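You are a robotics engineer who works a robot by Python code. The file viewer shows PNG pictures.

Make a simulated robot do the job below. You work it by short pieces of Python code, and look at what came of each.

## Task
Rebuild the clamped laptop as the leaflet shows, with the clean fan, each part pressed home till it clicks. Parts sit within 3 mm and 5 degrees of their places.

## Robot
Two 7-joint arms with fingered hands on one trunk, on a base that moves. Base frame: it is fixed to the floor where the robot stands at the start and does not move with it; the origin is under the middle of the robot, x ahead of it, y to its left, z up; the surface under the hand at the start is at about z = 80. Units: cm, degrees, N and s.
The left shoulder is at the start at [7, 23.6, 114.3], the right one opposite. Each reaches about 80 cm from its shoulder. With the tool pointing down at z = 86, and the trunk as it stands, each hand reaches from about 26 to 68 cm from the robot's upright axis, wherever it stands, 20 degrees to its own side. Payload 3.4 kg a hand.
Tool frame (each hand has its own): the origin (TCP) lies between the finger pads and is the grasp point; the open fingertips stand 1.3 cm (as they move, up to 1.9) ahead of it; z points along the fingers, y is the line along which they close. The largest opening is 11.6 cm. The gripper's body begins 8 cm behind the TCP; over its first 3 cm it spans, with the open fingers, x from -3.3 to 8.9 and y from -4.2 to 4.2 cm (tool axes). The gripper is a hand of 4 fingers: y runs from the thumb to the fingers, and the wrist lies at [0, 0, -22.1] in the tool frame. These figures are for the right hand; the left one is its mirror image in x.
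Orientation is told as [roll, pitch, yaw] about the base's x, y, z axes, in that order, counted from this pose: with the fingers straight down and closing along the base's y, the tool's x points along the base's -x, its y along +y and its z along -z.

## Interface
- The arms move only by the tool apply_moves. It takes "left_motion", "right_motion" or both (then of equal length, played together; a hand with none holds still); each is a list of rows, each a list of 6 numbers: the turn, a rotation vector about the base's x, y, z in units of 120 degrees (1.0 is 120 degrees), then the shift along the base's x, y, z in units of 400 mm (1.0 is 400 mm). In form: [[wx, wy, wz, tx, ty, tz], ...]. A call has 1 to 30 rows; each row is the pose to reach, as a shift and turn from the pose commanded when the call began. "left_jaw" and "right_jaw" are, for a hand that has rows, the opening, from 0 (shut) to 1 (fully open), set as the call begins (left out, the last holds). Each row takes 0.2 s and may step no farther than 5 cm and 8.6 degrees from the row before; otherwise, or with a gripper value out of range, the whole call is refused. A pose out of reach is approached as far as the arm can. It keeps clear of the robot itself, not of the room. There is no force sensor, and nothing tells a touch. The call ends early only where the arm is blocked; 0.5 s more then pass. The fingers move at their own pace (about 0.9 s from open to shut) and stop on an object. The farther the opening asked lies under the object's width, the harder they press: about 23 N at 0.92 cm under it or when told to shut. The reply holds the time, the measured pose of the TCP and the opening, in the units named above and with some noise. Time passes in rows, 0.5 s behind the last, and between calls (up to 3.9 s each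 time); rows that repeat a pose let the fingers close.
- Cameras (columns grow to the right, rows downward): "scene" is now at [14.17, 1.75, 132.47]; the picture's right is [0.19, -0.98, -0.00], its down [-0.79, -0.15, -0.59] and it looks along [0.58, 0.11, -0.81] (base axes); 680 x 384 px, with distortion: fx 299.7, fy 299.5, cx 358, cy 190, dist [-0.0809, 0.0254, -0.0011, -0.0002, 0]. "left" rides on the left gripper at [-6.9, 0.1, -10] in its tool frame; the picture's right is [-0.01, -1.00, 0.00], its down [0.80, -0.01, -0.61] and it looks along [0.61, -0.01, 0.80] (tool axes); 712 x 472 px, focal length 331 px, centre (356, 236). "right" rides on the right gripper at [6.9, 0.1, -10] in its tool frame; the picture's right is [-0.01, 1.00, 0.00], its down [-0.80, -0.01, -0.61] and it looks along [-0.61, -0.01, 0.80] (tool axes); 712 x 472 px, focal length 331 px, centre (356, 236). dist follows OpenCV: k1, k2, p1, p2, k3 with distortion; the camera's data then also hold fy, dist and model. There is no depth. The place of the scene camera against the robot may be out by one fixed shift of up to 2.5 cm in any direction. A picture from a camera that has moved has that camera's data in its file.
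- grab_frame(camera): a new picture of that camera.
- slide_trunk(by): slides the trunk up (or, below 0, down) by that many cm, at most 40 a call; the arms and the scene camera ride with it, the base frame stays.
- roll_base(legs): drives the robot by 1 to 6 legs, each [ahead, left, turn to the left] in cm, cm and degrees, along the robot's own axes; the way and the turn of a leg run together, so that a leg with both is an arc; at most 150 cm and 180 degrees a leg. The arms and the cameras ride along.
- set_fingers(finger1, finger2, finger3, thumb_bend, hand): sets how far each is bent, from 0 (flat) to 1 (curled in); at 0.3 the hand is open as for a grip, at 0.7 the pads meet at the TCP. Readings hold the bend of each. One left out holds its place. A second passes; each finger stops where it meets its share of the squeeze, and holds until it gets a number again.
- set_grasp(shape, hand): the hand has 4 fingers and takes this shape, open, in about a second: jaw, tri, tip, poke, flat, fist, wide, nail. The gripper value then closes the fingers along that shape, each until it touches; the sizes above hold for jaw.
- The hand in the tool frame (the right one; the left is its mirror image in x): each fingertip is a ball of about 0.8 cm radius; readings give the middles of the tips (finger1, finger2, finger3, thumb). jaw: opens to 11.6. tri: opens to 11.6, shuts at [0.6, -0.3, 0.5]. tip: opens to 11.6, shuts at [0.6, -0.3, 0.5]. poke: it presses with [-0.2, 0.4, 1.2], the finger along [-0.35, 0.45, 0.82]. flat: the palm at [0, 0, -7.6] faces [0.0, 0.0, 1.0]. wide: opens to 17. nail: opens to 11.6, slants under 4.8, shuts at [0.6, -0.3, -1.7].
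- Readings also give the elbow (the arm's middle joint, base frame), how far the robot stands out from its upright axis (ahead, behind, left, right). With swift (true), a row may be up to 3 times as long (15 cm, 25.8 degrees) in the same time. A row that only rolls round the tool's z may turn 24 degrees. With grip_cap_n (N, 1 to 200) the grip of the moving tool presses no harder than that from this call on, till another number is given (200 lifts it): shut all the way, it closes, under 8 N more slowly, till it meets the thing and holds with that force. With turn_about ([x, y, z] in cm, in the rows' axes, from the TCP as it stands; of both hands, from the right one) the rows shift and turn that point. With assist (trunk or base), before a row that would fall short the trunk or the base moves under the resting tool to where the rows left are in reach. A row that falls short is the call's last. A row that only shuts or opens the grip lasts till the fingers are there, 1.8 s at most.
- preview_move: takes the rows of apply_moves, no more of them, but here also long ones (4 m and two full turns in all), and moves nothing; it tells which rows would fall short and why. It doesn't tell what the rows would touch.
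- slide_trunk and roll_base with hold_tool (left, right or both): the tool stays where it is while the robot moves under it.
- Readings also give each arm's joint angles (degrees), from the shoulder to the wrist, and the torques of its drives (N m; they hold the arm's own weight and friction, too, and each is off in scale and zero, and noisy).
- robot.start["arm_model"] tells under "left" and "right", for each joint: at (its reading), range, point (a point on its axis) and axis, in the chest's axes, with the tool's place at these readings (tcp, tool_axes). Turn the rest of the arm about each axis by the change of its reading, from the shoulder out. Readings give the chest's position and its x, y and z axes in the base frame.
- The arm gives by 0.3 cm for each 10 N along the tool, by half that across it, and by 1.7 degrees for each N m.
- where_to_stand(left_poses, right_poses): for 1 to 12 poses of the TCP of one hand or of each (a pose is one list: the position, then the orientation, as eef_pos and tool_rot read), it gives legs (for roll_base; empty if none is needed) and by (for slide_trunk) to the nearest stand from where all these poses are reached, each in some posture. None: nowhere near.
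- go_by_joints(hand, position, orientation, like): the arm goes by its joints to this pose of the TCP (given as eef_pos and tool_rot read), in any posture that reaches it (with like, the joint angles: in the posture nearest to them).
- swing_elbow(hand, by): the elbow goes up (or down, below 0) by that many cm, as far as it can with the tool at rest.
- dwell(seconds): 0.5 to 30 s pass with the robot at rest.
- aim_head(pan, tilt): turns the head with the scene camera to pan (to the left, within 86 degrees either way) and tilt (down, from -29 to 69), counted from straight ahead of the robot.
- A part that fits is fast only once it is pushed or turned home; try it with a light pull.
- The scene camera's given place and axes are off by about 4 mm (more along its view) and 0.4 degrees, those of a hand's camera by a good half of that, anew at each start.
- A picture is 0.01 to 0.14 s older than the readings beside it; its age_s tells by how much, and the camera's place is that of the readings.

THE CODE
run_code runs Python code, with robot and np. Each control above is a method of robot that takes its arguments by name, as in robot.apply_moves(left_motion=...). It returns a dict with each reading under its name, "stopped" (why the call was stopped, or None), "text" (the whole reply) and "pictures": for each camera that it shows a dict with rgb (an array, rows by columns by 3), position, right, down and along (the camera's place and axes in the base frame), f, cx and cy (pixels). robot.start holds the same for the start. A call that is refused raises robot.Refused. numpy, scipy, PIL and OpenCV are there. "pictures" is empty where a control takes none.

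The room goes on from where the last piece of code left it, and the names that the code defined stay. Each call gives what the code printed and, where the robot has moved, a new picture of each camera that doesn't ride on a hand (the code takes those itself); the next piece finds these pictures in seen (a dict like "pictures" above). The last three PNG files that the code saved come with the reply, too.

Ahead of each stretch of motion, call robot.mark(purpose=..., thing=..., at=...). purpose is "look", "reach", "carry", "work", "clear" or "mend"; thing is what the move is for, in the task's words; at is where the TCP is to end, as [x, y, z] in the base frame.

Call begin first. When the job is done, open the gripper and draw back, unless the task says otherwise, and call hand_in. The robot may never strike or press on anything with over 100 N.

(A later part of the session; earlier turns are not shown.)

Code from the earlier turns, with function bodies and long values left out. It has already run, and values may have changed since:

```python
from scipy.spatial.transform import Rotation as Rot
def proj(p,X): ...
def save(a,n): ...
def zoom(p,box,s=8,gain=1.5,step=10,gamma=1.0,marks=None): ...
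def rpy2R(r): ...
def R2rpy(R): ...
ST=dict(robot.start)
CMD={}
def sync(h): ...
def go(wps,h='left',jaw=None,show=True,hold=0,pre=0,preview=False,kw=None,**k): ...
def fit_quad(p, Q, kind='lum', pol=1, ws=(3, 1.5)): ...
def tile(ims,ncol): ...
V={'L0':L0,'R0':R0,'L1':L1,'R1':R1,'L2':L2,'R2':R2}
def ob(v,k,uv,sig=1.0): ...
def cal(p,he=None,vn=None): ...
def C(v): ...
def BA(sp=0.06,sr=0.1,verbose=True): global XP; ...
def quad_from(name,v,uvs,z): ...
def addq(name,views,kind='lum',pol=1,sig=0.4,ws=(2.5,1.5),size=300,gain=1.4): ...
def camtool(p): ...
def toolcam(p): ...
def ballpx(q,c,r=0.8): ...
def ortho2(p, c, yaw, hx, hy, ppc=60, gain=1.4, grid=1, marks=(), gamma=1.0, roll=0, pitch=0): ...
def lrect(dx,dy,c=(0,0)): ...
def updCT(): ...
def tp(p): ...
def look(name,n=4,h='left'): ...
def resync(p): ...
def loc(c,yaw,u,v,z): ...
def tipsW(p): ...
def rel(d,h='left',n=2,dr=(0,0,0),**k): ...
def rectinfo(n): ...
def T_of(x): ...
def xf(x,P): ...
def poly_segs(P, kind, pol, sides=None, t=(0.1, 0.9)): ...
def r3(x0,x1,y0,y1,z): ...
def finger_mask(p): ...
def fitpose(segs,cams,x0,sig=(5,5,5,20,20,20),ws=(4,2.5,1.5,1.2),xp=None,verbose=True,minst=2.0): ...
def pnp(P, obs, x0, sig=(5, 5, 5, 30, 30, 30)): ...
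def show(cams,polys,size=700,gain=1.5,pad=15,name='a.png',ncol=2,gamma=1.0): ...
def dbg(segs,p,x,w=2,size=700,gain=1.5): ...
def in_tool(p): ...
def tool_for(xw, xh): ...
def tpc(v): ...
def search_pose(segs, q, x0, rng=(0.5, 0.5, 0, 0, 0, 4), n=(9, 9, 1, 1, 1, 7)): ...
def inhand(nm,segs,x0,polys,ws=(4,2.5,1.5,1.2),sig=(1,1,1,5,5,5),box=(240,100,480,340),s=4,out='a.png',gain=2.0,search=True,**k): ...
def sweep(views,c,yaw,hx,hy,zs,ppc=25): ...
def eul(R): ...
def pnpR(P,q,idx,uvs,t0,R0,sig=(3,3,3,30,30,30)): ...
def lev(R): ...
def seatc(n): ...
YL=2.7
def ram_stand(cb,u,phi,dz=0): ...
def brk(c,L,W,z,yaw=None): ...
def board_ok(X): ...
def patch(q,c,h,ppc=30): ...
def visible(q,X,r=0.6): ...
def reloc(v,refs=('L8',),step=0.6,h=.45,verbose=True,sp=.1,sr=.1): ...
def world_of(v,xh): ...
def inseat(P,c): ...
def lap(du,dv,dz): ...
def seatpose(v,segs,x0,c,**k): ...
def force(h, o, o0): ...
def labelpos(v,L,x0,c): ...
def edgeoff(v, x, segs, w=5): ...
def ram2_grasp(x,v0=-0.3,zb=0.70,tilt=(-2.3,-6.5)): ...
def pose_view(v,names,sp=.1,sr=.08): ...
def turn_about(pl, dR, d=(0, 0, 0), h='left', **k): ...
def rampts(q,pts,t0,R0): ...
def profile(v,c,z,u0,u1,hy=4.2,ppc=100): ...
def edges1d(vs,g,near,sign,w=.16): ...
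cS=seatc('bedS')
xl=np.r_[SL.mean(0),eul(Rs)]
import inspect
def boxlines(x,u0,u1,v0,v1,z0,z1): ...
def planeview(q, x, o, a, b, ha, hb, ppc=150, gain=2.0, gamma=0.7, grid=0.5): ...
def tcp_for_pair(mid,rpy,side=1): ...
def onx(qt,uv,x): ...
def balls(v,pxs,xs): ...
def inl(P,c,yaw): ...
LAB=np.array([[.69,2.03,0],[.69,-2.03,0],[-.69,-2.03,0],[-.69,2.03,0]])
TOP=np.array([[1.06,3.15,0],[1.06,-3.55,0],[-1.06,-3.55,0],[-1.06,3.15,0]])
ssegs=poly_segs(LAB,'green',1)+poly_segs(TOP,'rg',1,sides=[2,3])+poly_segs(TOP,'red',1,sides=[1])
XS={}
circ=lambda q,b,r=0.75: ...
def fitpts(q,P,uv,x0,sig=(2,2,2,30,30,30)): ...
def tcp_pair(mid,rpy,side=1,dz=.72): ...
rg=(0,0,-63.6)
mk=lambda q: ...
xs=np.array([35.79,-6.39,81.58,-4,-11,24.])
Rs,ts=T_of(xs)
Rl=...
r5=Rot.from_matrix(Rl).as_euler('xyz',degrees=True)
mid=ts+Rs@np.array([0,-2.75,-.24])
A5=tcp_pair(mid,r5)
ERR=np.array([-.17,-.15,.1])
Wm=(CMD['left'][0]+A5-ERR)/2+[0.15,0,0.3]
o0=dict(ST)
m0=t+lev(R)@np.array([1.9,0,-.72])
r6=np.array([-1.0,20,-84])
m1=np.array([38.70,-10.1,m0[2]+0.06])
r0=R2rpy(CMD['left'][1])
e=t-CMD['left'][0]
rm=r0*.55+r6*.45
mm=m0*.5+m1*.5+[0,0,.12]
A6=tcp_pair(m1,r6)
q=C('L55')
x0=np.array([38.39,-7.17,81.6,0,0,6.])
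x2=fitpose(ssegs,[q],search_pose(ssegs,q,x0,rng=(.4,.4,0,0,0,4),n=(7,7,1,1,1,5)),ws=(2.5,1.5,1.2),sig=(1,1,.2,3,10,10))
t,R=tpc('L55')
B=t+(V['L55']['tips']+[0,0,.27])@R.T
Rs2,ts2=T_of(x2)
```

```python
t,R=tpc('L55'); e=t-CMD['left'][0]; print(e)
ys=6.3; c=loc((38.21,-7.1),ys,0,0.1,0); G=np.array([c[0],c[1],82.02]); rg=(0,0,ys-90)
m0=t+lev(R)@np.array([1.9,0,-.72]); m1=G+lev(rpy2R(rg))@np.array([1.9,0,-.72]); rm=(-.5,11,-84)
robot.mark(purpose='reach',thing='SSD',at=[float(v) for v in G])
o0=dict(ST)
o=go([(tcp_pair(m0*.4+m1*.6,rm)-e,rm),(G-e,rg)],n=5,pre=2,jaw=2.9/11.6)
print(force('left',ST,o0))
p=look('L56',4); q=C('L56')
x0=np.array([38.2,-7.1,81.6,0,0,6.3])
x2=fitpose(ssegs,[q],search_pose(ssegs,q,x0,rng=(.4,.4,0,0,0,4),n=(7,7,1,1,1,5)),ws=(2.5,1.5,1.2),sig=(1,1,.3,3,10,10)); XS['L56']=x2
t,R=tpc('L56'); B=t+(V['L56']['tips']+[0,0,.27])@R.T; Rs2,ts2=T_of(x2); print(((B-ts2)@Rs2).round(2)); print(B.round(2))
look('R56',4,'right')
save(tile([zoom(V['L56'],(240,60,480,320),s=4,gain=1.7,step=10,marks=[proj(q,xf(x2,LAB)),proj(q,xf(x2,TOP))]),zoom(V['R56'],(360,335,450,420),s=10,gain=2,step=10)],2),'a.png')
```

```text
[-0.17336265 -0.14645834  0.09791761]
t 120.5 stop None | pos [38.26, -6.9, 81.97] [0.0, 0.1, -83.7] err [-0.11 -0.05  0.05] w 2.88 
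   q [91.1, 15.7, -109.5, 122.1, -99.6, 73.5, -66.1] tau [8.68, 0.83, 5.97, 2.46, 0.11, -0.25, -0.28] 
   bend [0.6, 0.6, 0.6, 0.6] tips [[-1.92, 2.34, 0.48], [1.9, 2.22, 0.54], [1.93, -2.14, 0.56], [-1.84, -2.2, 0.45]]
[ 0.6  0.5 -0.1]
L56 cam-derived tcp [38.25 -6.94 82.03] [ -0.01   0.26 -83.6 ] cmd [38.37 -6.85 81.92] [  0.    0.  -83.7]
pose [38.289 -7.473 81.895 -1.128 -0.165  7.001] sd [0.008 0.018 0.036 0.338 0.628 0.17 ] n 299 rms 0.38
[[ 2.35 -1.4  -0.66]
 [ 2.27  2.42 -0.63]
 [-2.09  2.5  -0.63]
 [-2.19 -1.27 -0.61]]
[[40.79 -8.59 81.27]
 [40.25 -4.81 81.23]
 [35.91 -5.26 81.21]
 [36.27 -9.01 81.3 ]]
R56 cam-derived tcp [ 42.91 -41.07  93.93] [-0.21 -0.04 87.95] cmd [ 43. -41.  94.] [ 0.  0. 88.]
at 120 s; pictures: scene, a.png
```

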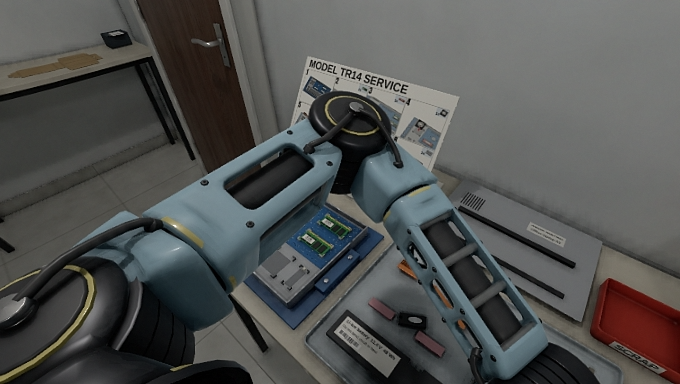

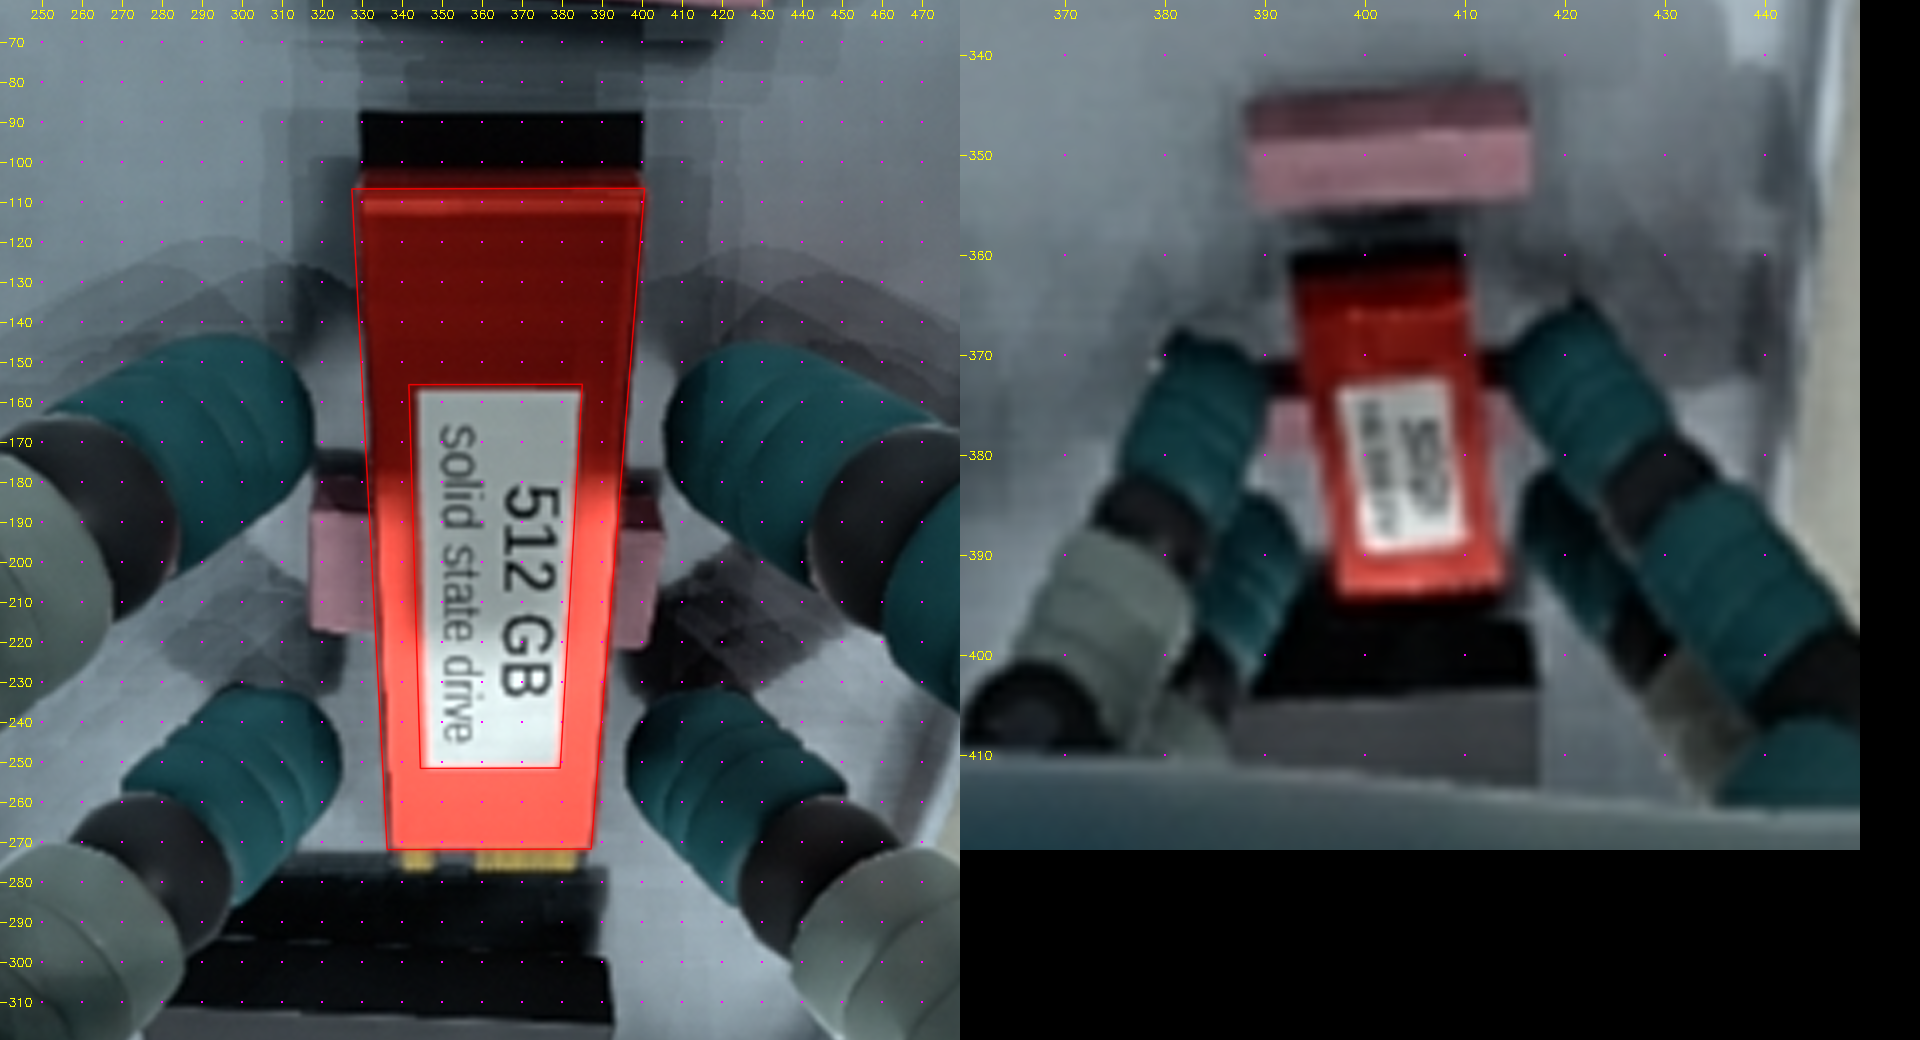

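```python
def lab_quad(v,x):
    q=C(v); Q=proj(q,xf(x,LAB)); return q,Q
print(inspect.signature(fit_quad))
# label-only fits, with per view depth
lsegs=poly_segs(LAB,'blue',1)
for v,x0 in [('L30',xl),('L45',XS['L45']),('L50',XS['L50']),('L52',XS['L52']),('L53',XS['L53']),('L56',XS['L56'])]:
    print(v,end=' '); XS[v+'l']=fitpose(lsegs,[C(v)],x0,ws=(3,2,1.5),sig=(1,1,1,5,10,10))
print('joint'); xj=fitpose(lsegs,[C('L56'),C('R56')],XS['L56l'],ws=(3,2,1.5),sig=(1,1,1,1,1,10))
q=C('L56')
save(tile([ortho2(q,xj[:3],xj[5]+90,4.6,2,ppc=100,gain=1.5,grid=.5),ortho2(q,xj[:3]-[0,0,.57],xj[5]+90,4.6,2,ppc=100,gain=2.5,grid=.5,gamma=.7)],2),'a.png')
```

```text
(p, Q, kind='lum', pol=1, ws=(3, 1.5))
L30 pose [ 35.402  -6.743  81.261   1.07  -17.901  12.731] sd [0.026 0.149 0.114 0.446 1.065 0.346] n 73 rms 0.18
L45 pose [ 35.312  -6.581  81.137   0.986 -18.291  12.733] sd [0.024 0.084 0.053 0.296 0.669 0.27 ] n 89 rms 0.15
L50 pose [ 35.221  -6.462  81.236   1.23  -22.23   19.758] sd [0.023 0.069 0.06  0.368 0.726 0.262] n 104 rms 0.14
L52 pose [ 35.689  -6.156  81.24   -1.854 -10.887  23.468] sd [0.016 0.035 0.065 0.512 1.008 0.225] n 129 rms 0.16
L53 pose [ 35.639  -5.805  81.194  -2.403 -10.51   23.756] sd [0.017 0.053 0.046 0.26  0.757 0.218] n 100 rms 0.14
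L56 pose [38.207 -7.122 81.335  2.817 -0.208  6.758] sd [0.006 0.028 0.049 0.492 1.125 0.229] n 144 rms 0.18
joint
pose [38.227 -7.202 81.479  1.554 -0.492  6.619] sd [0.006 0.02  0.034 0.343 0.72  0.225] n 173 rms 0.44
at 120 s; pictures: a.png
```

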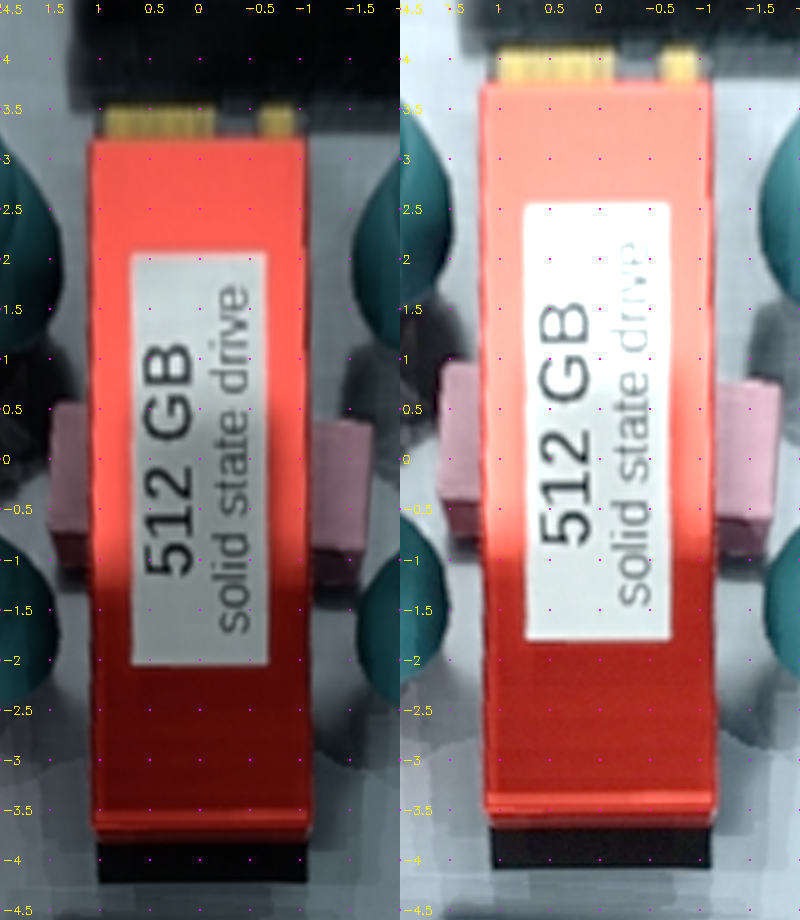

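```python
robot.mark(purpose='carry',thing='SSD',at=[float(v) for v in CMD['left'][0]+[0,0,3]])
o=rel((-0.03,-0.05,0),n=1,hold=2,jaw=0,kw=dict(grip_cap_n=8))
look('L57',3)
o=go([(CMD['left'][0]+[0,0.1,3],rg)],n=5)
p=look('L58',4)
save(tile([zoom(V[v],(260,60,460,320),s=4,gain=1.5,step=10) for v in ['L57','L58']],2),'a.png')
```

```text
t 121.5 stop None | pos [38.22, -6.91, 81.91] [0.0, 0.2, -83.7] err [-0.12 -0.01 -0.01] w 1.77 
   q [91.0, 15.5, -109.5, 122.0, -99.7, 73.5, -66.0] tau [8.28, 0.48, 6.09, 2.18, 0.14, -0.14, -0.19] 
   bend [0.64, 0.64, 0.64, 0.64] tips [[-1.8, 1.7, 0.4], [1.85, 1.69, 0.48], [1.91, -1.68, 0.53], [-1.81, -1.6, 0.39]]
L57 cam-derived tcp [38.32 -6.98 82.04] [ -0.01   0.32 -83.54] cmd [38.34 -6.9  81.92] [  0.    0.  -83.7]
t 122.9 stop None | pos [38.24, -7.0, 84.95] [0.1, 0.2, -83.7] err [-0.1  -0.2   0.03] w 1.77 
   q [93.8, 16.9, -105.8, 124.1, -95.3, 76.1, -66.3] tau [8.84, 1.34, 6.34, 2.07, 0.18, -0.09, -0.25] 
   bend [0.64, 0.64, 0.64, 0.64] tips [[-1.8, 1.7, 0.4], [1.85, 1.69, 0.48], [1.91, -1.68, 0.53], [-1.81, -1.6, 0.39]]
L58 cam-derived tcp [38.24 -6.85 85.07] [  0.1    0.34 -83.59] cmd [38.34 -6.8  84.92] [  0.    0.  -83.7]
at 123 s; pictures: scene, a.png
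```

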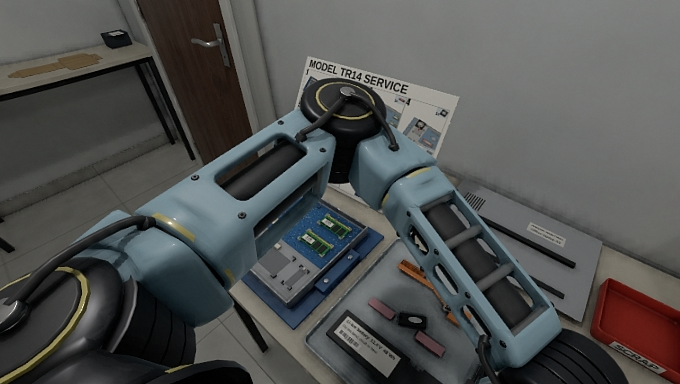

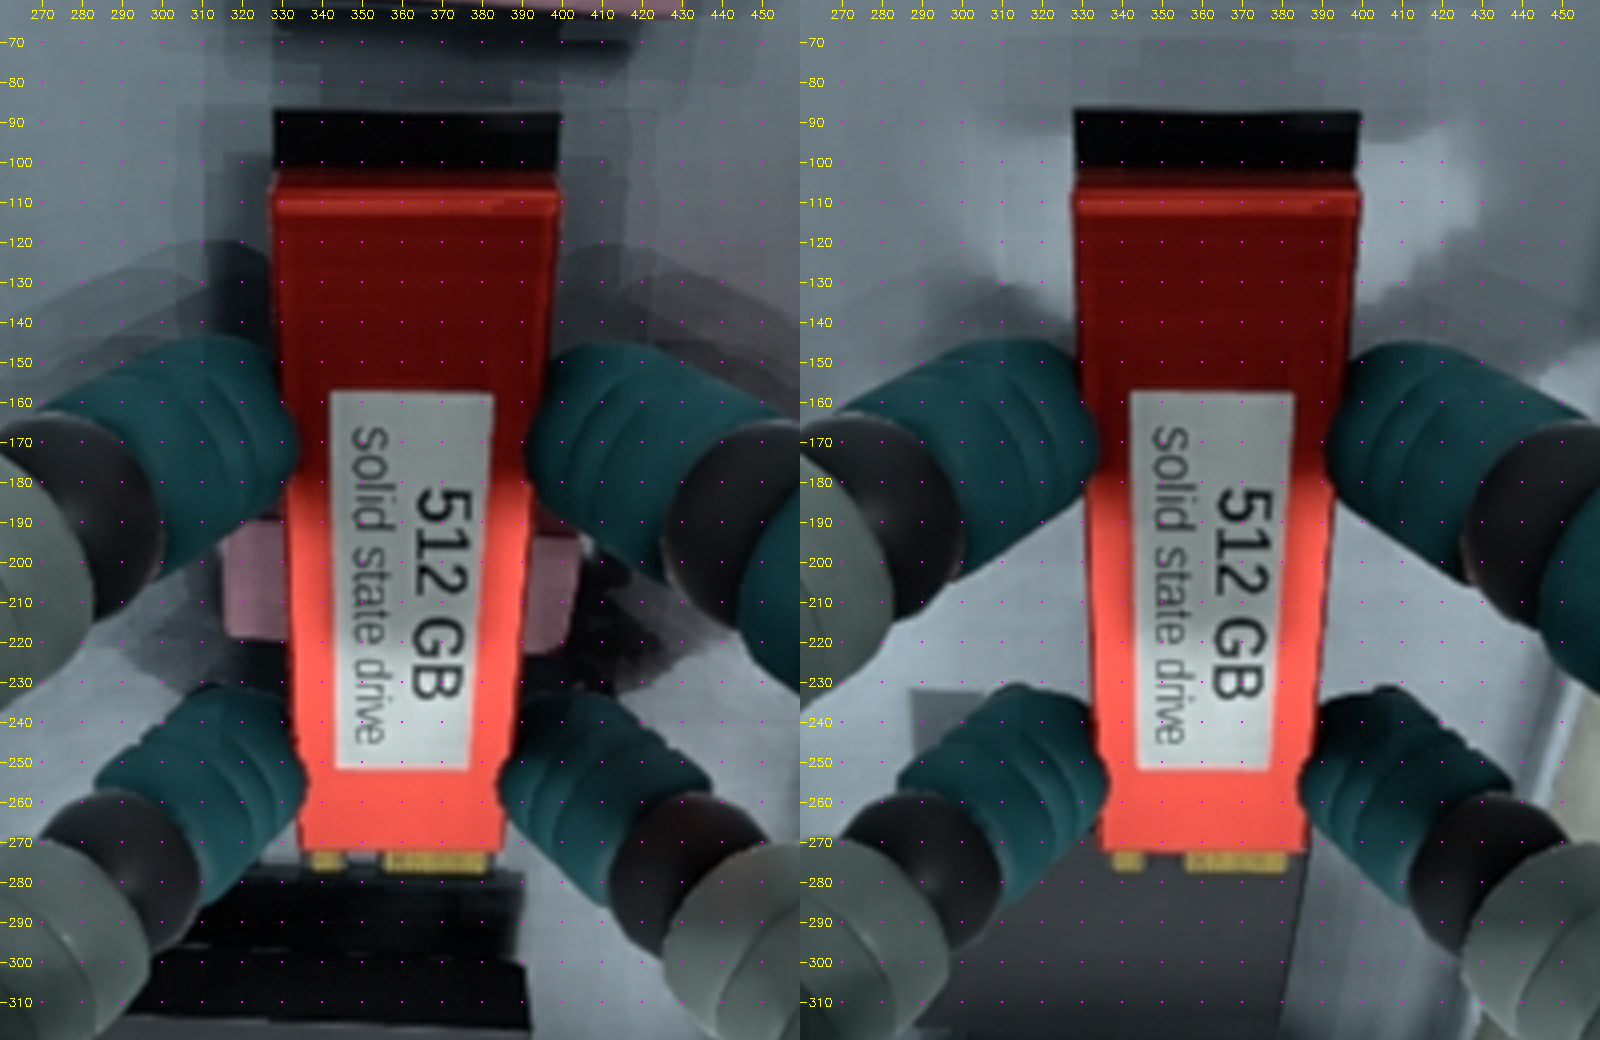

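```python
H=np.array([44.3,43.9,86.5]); p0=CMD['left'][0]
wps=[(p0+[0.5,3,2.5],(0,0,-72)),((42,18,89),(0,0,5)),(H+[-.3,-2.5,1.2],(0,0,83)),(H,(0,0,92.7))]
robot.mark(purpose='carry',thing='SSD',at=[float(cS[0]),float(cS[1]),83.3])
o=go(wps)
p=look('L59',6)
save(zoom(p,(0,0,712,472),s=2,gain=1.4,step=0),'a.png')
```

```text
t 128.1 stop None | pos [44.13, 44.07, 86.72] [0.0, 0.1, 92.6] err [-0.17  0.17  0.22] w 1.77 
   q [98.8, 102.7, -106.5, 107.5, -94.3, 83.0, 7.8] tau [2.0, -1.67, 6.84, 1.95, 0.09, -0.23, -0.2] 
   bend [0.64, 0.64, 0.64, 0.64] tips [[-1.8, 1.7, 0.4], [1.85, 1.69, 0.48], [1.91, -1.68, 0.53], [-1.81, -1.6, 0.39]]
L59 cam-derived tcp [44.19 44.11 86.67] [ 0.03  0.06 92.53] cmd [44.3 43.9 86.5] [ 0.   0.  92.7]
at 128 s; pictures: scene, a.png
```

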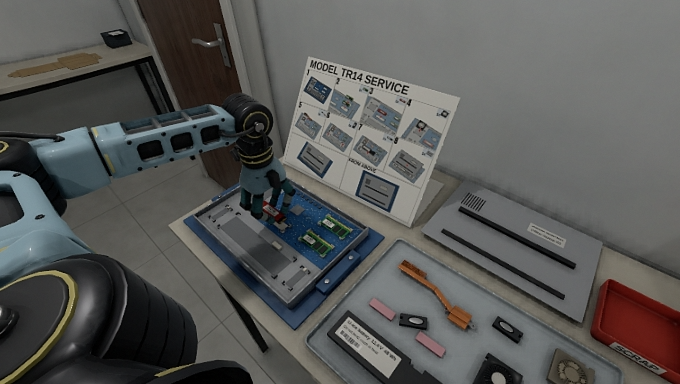

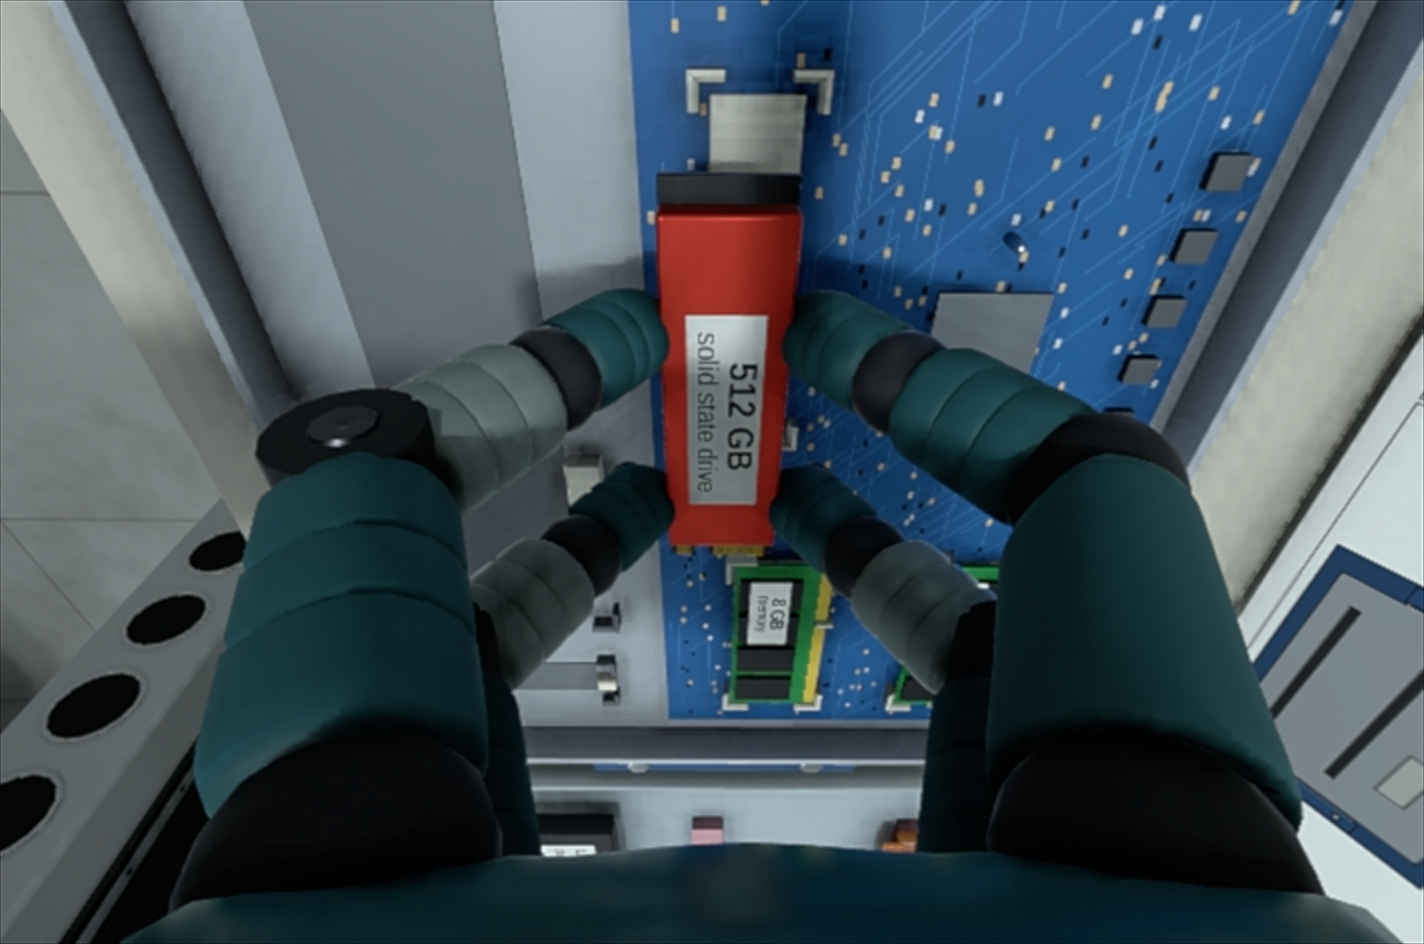

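```python
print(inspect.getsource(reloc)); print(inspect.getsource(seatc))
print(tpc('L59')[0])
try: reloc('L59',refs=('L8','L21','L28'))
except Exception as ex: print('reloc',ex)
t,R=tpc('L59'); print(t.round(2),R2rpy(R).round(2))
q=C('L59')
bed=lrect(0.935,3.745) if False else np.array([[.935,3.745],[.935,-3.745],[-.935,-3.745],[-.935,3.745]])
out=np.array([[1.1,4],[1.1,-4],[-1.1,-4],[-1.1,4]])
save(tile([ortho2(q,(cS[0],cS[1],z),YL,2.5,5.5,ppc=130,gain=1.3,grid=.5,marks=[bed,out]) for z in (82.1,82.4)],1),'a.png')
```

```text
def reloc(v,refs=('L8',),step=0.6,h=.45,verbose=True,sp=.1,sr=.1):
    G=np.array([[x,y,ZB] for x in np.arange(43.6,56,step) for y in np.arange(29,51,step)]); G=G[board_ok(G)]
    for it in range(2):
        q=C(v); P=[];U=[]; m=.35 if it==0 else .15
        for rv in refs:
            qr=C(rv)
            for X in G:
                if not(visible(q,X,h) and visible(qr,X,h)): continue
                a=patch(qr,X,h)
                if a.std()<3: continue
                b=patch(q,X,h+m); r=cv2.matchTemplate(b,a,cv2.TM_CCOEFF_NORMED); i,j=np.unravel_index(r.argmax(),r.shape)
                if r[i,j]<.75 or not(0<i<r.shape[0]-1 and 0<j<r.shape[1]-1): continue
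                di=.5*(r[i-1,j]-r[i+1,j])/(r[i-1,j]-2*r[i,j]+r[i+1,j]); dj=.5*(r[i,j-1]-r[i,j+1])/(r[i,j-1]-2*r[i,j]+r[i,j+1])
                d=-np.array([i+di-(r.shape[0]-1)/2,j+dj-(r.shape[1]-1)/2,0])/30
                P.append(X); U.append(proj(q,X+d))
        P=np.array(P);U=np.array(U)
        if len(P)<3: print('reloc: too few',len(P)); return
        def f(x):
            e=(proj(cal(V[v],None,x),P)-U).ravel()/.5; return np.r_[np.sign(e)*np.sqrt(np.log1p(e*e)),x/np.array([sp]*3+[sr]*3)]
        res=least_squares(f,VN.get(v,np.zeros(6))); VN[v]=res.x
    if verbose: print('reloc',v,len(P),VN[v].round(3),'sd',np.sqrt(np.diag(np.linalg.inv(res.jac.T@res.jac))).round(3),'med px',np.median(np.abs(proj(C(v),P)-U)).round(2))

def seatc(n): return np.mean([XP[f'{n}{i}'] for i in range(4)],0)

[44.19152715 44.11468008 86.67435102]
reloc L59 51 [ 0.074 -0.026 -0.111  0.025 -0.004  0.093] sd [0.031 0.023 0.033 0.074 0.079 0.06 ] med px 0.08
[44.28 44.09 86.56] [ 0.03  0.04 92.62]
at 128 s; pictures: a.png
```

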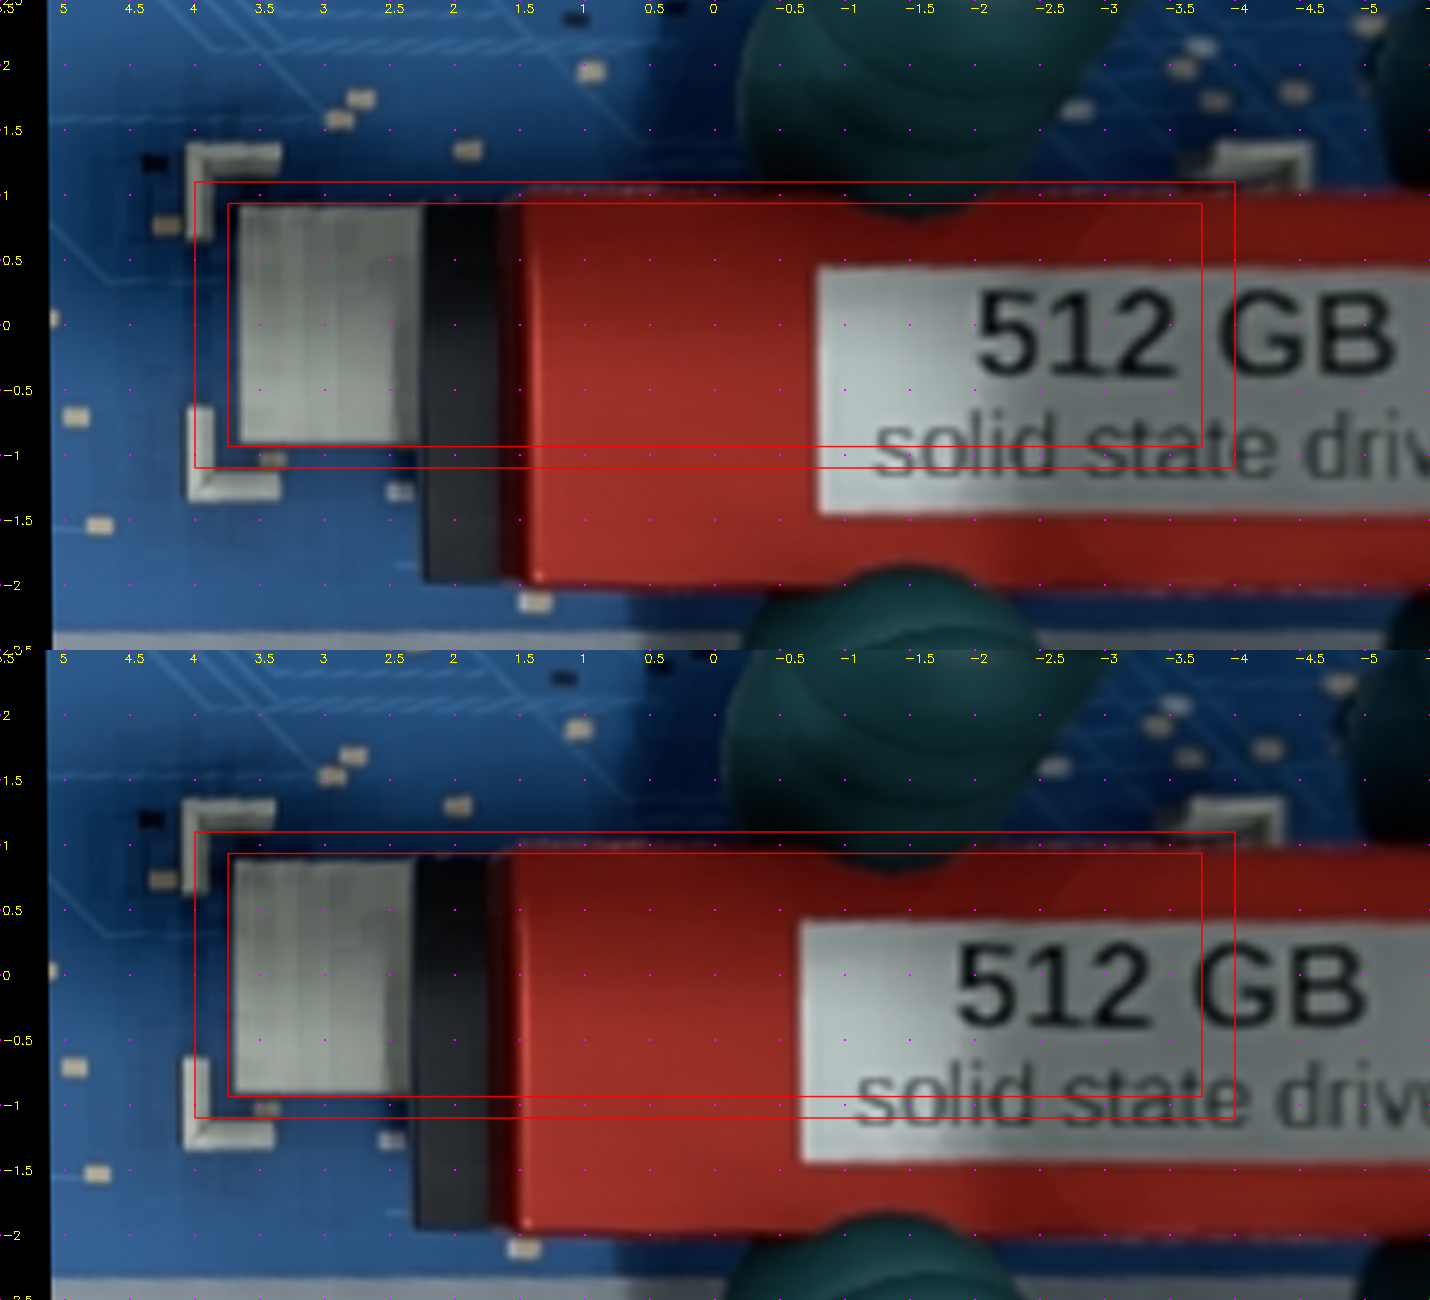

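```python
qi=in_tool(V['L59'])
save(tile([zoom(V['L59'],(315,75,415,125),s=12,gain=2.2,step=5,gamma=.8),zoom(V['L59'],(315,245,415,295),s=12,gain=2.2,step=5,gamma=.8)],1),'a.png')
print(qi['position'])
```

```text
[6.90119843 0.27818864 9.86486817]
at 128 s; pictures: a.png
```

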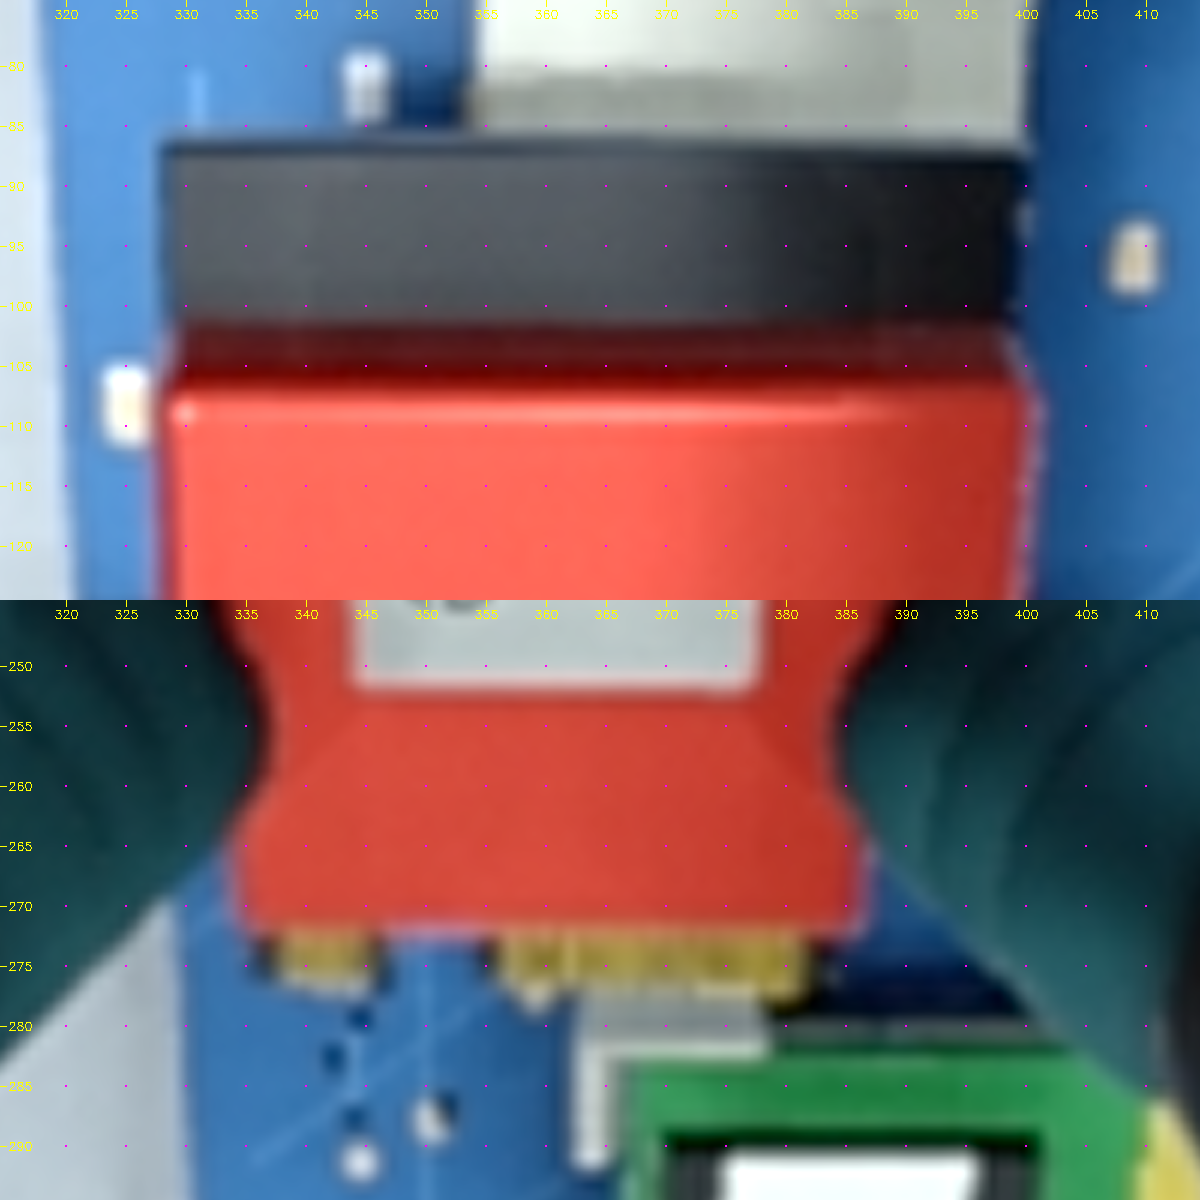

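```python
PC=np.array([[4,1.1,0],[4,-1.1,0],[-4,1.1,.13],[-4,-1.1,.13]])
xh=fitpts(qi,PC,[(327.8,86.3),(400,87.0),(335.3,277.6),(383.8,278.0)],[0,0,-1,0,0,0],sig=(1,1,1,1,1,5))
seatS=loc(cS,YL,0.01,-0.15,82.25)
Tp,rpp=tool_for(np.r_[seatS,0,0,YL+90],xh); print(Tp.round(2),rpp.round(2))
t,R=tpc('L59'); e=t-CMD['left'][0]; print('err',e.round(2))
tgt=Tp+[0,0,0.65]
robot.mark(purpose='carry',thing='SSD',at=[float(v) for v in Tp])
o0=dict(ST)
o=go([(tgt-e+[0,-.1,1.2],rpp),(tgt-e,rpp)],n=5)
p=look('L60',6); reloc('L60',refs=('L8','L21','L28','L59'))
w=world_of('L60',xh); print(inl(w[:3],seatS,YL).round(2),w[3:].round(2))
save(zoom(p,(260,50,460,310),s=5,gain=1.4,step=10),'a.png')
```

```text
[ 0.41  0.01 -0.96 -0.   -0.12 -0.04] rms 0.2
[44.86 44.92 83.22] [ 0.    0.12 92.74]
err [-0.02  0.19  0.06]
t 130.5 stop None | pos [44.67, 44.65, 83.9] [0.0, 0.0, 92.5] err [-0.22 -0.08  0.09] w 1.77 
   q [96.1, 100.1, -109.3, 104.1, -94.4, 77.4, 7.1] tau [2.58, -0.99, 6.82, 1.48, 0.16, -0.1, -0.2] 
   bend [0.64, 0.64, 0.64, 0.64] tips [[-1.8, 1.7, 0.4], [1.85, 1.69, 0.48], [1.91, -1.68, 0.53], [-1.81, -1.6, 0.39]]
L60 cam-derived tcp [44.83 44.74 83.75] [ 0.04 -0.02 92.53] cmd [44.89 44.73 83.81] [ 0.    0.12 92.74]
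reloc L60 171 [ 0.093 -0.111  0.024  0.007  0.003  0.002] sd [0.012 0.007 0.011 0.032 0.049 0.02 ] med px 0.09
[[ 0.04 -0.29 82.81]] [ 0.04 -0.15 92.49]
at 131 s; pictures: scene, a.png
```

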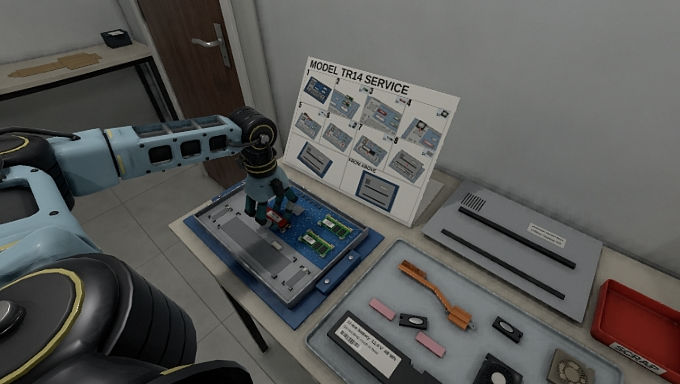

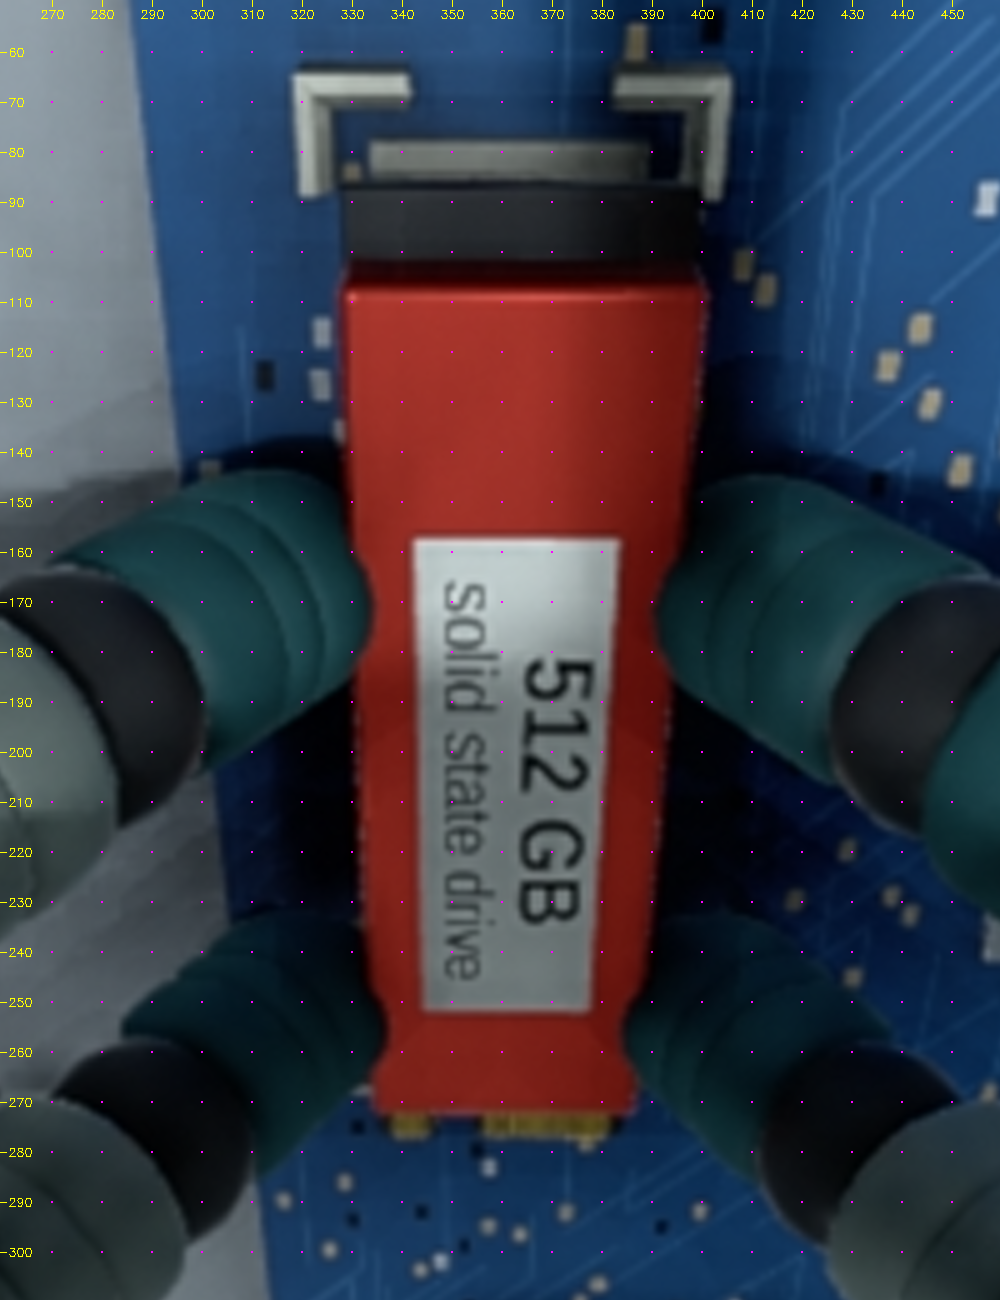

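```python
d=lap(-0.05,0.29,0)
p0,R0=CMD['left']; r=R2rpy(R0)+[0,0,0.2]
o0=dict(ST)
o=go([(p0+d+[0,0,-.12],r),(p0+d+[0,0,-.52],r)],n=4)
print(force('left',ST,o0))
p=look('L61',6); reloc('L61',refs=('L21','L28','L59','L60'))
w=world_of('L61',xh); print(inl(w[:3],seatS,YL).round(2),w[3:].round(2))
save(zoom(p,(260,50,460,310),s=5,gain=1.4,step=10),'a.png')
```

```text
t 132.0 stop None | pos [44.81, 44.93, 83.38] [-0.2, 0.2, 92.9] err [-0.01 -0.09  0.09] w 1.77 
   q [98.3, 100.3, -111.7, 103.4, -94.4, 77.0, 6.6] tau [1.89, -0.61, 6.52, 1.52, 0.13, -0.15, -0.26] 
   bend [0.64, 0.64, 0.64, 0.64] tips [[-1.8, 1.7, 0.4], [1.85, 1.69, 0.48], [1.91, -1.68, 0.53], [-1.81, -1.6, 0.39]]
[ 0.1 -0.2  1.6]
L61 cam-derived tcp [44.77 44.98 83.27] [-0.12  0.28 92.89] cmd [44.82 45.02 83.29] [ 0.    0.12 92.94]
reloc L61 270 [ 0.058 -0.078  0.033 -0.048  0.056  0.029] sd [0.009 0.006 0.009 0.027 0.041 0.016] med px 0.09
[[-0.04 -0.03 82.34]] [-0.06  0.2  92.87]
at 132 s; pictures: scene, a.png
```

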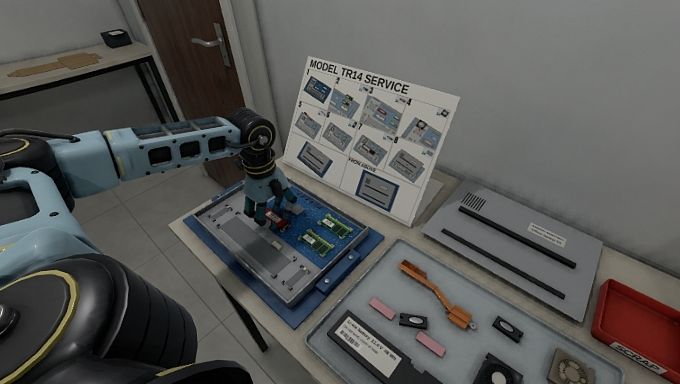

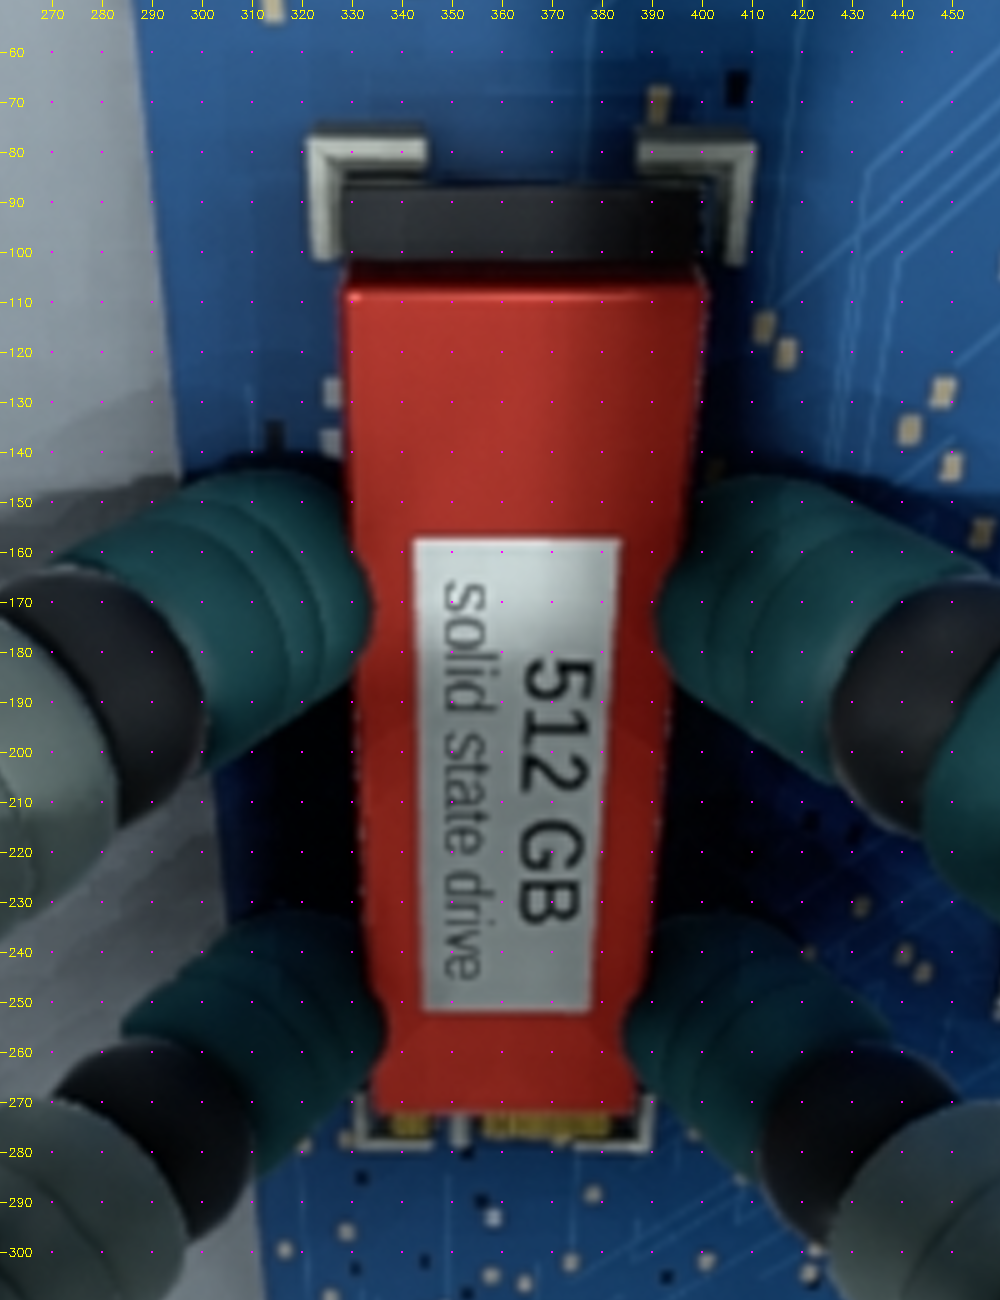

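```python
p0,R0=CMD['left']; r=R2rpy(R0)
robot.mark(purpose='clear',thing='SSD',at=[float(v) for v in p0+[0,0.4,1.7]])
o=go([(p0+lap(.04,0,-.06),r)],n=1,hold=1,jaw=2.75/11.6,show=False)
o=go([(p0+lap(.04,0.1,1.0),r),(p0+lap(.04,0.42,1.75),r)],n=3)
p=look('L62',5); reloc('L62',refs=('L21','L28','L59','L60'))
q=C('L62')
PCW=lambda z:np.array([loc(seatS,YL,u,v,z) for u,v in [(1.1,4),(1.1,-4),(-1.1,-4),(-1.1,4)]])
save(zoom(p,(260,40,460,300),s=5,gain=1.4,step=10,marks=[proj(q,PCW(82.35))]),'a.png')
```

```text
t 134.4 stop None | pos [44.8, 45.26, 85.16] [-0.1, 0.2, 93.0] err [-0.04 -0.18  0.12] w 2.8 
   q [99.0, 101.0, -109.0, 103.4, -93.8, 80.4, 5.8] tau [2.78, -1.33, 6.98, 1.51, 0.17, -0.11, -0.27] 
   bend [0.61, 0.61, 0.61, 0.6] tips [[-1.9, 2.21, 0.48], [1.9, 2.26, 0.54], [1.9, -2.12, 0.47], [-1.85, -2.21, 0.46]]
L62 cam-derived tcp [44.78 45.26 85.37] [-0.05  0.36 92.92] cmd [44.84 45.44 85.04] [ 0.    0.12 92.94]
reloc L62 277 [ 0.096  0.019 -0.262  0.067  0.014  0.041] sd [0.012 0.007 0.011 0.031 0.047 0.018] med px 0.09
at 134 s; pictures: scene, a.png
```

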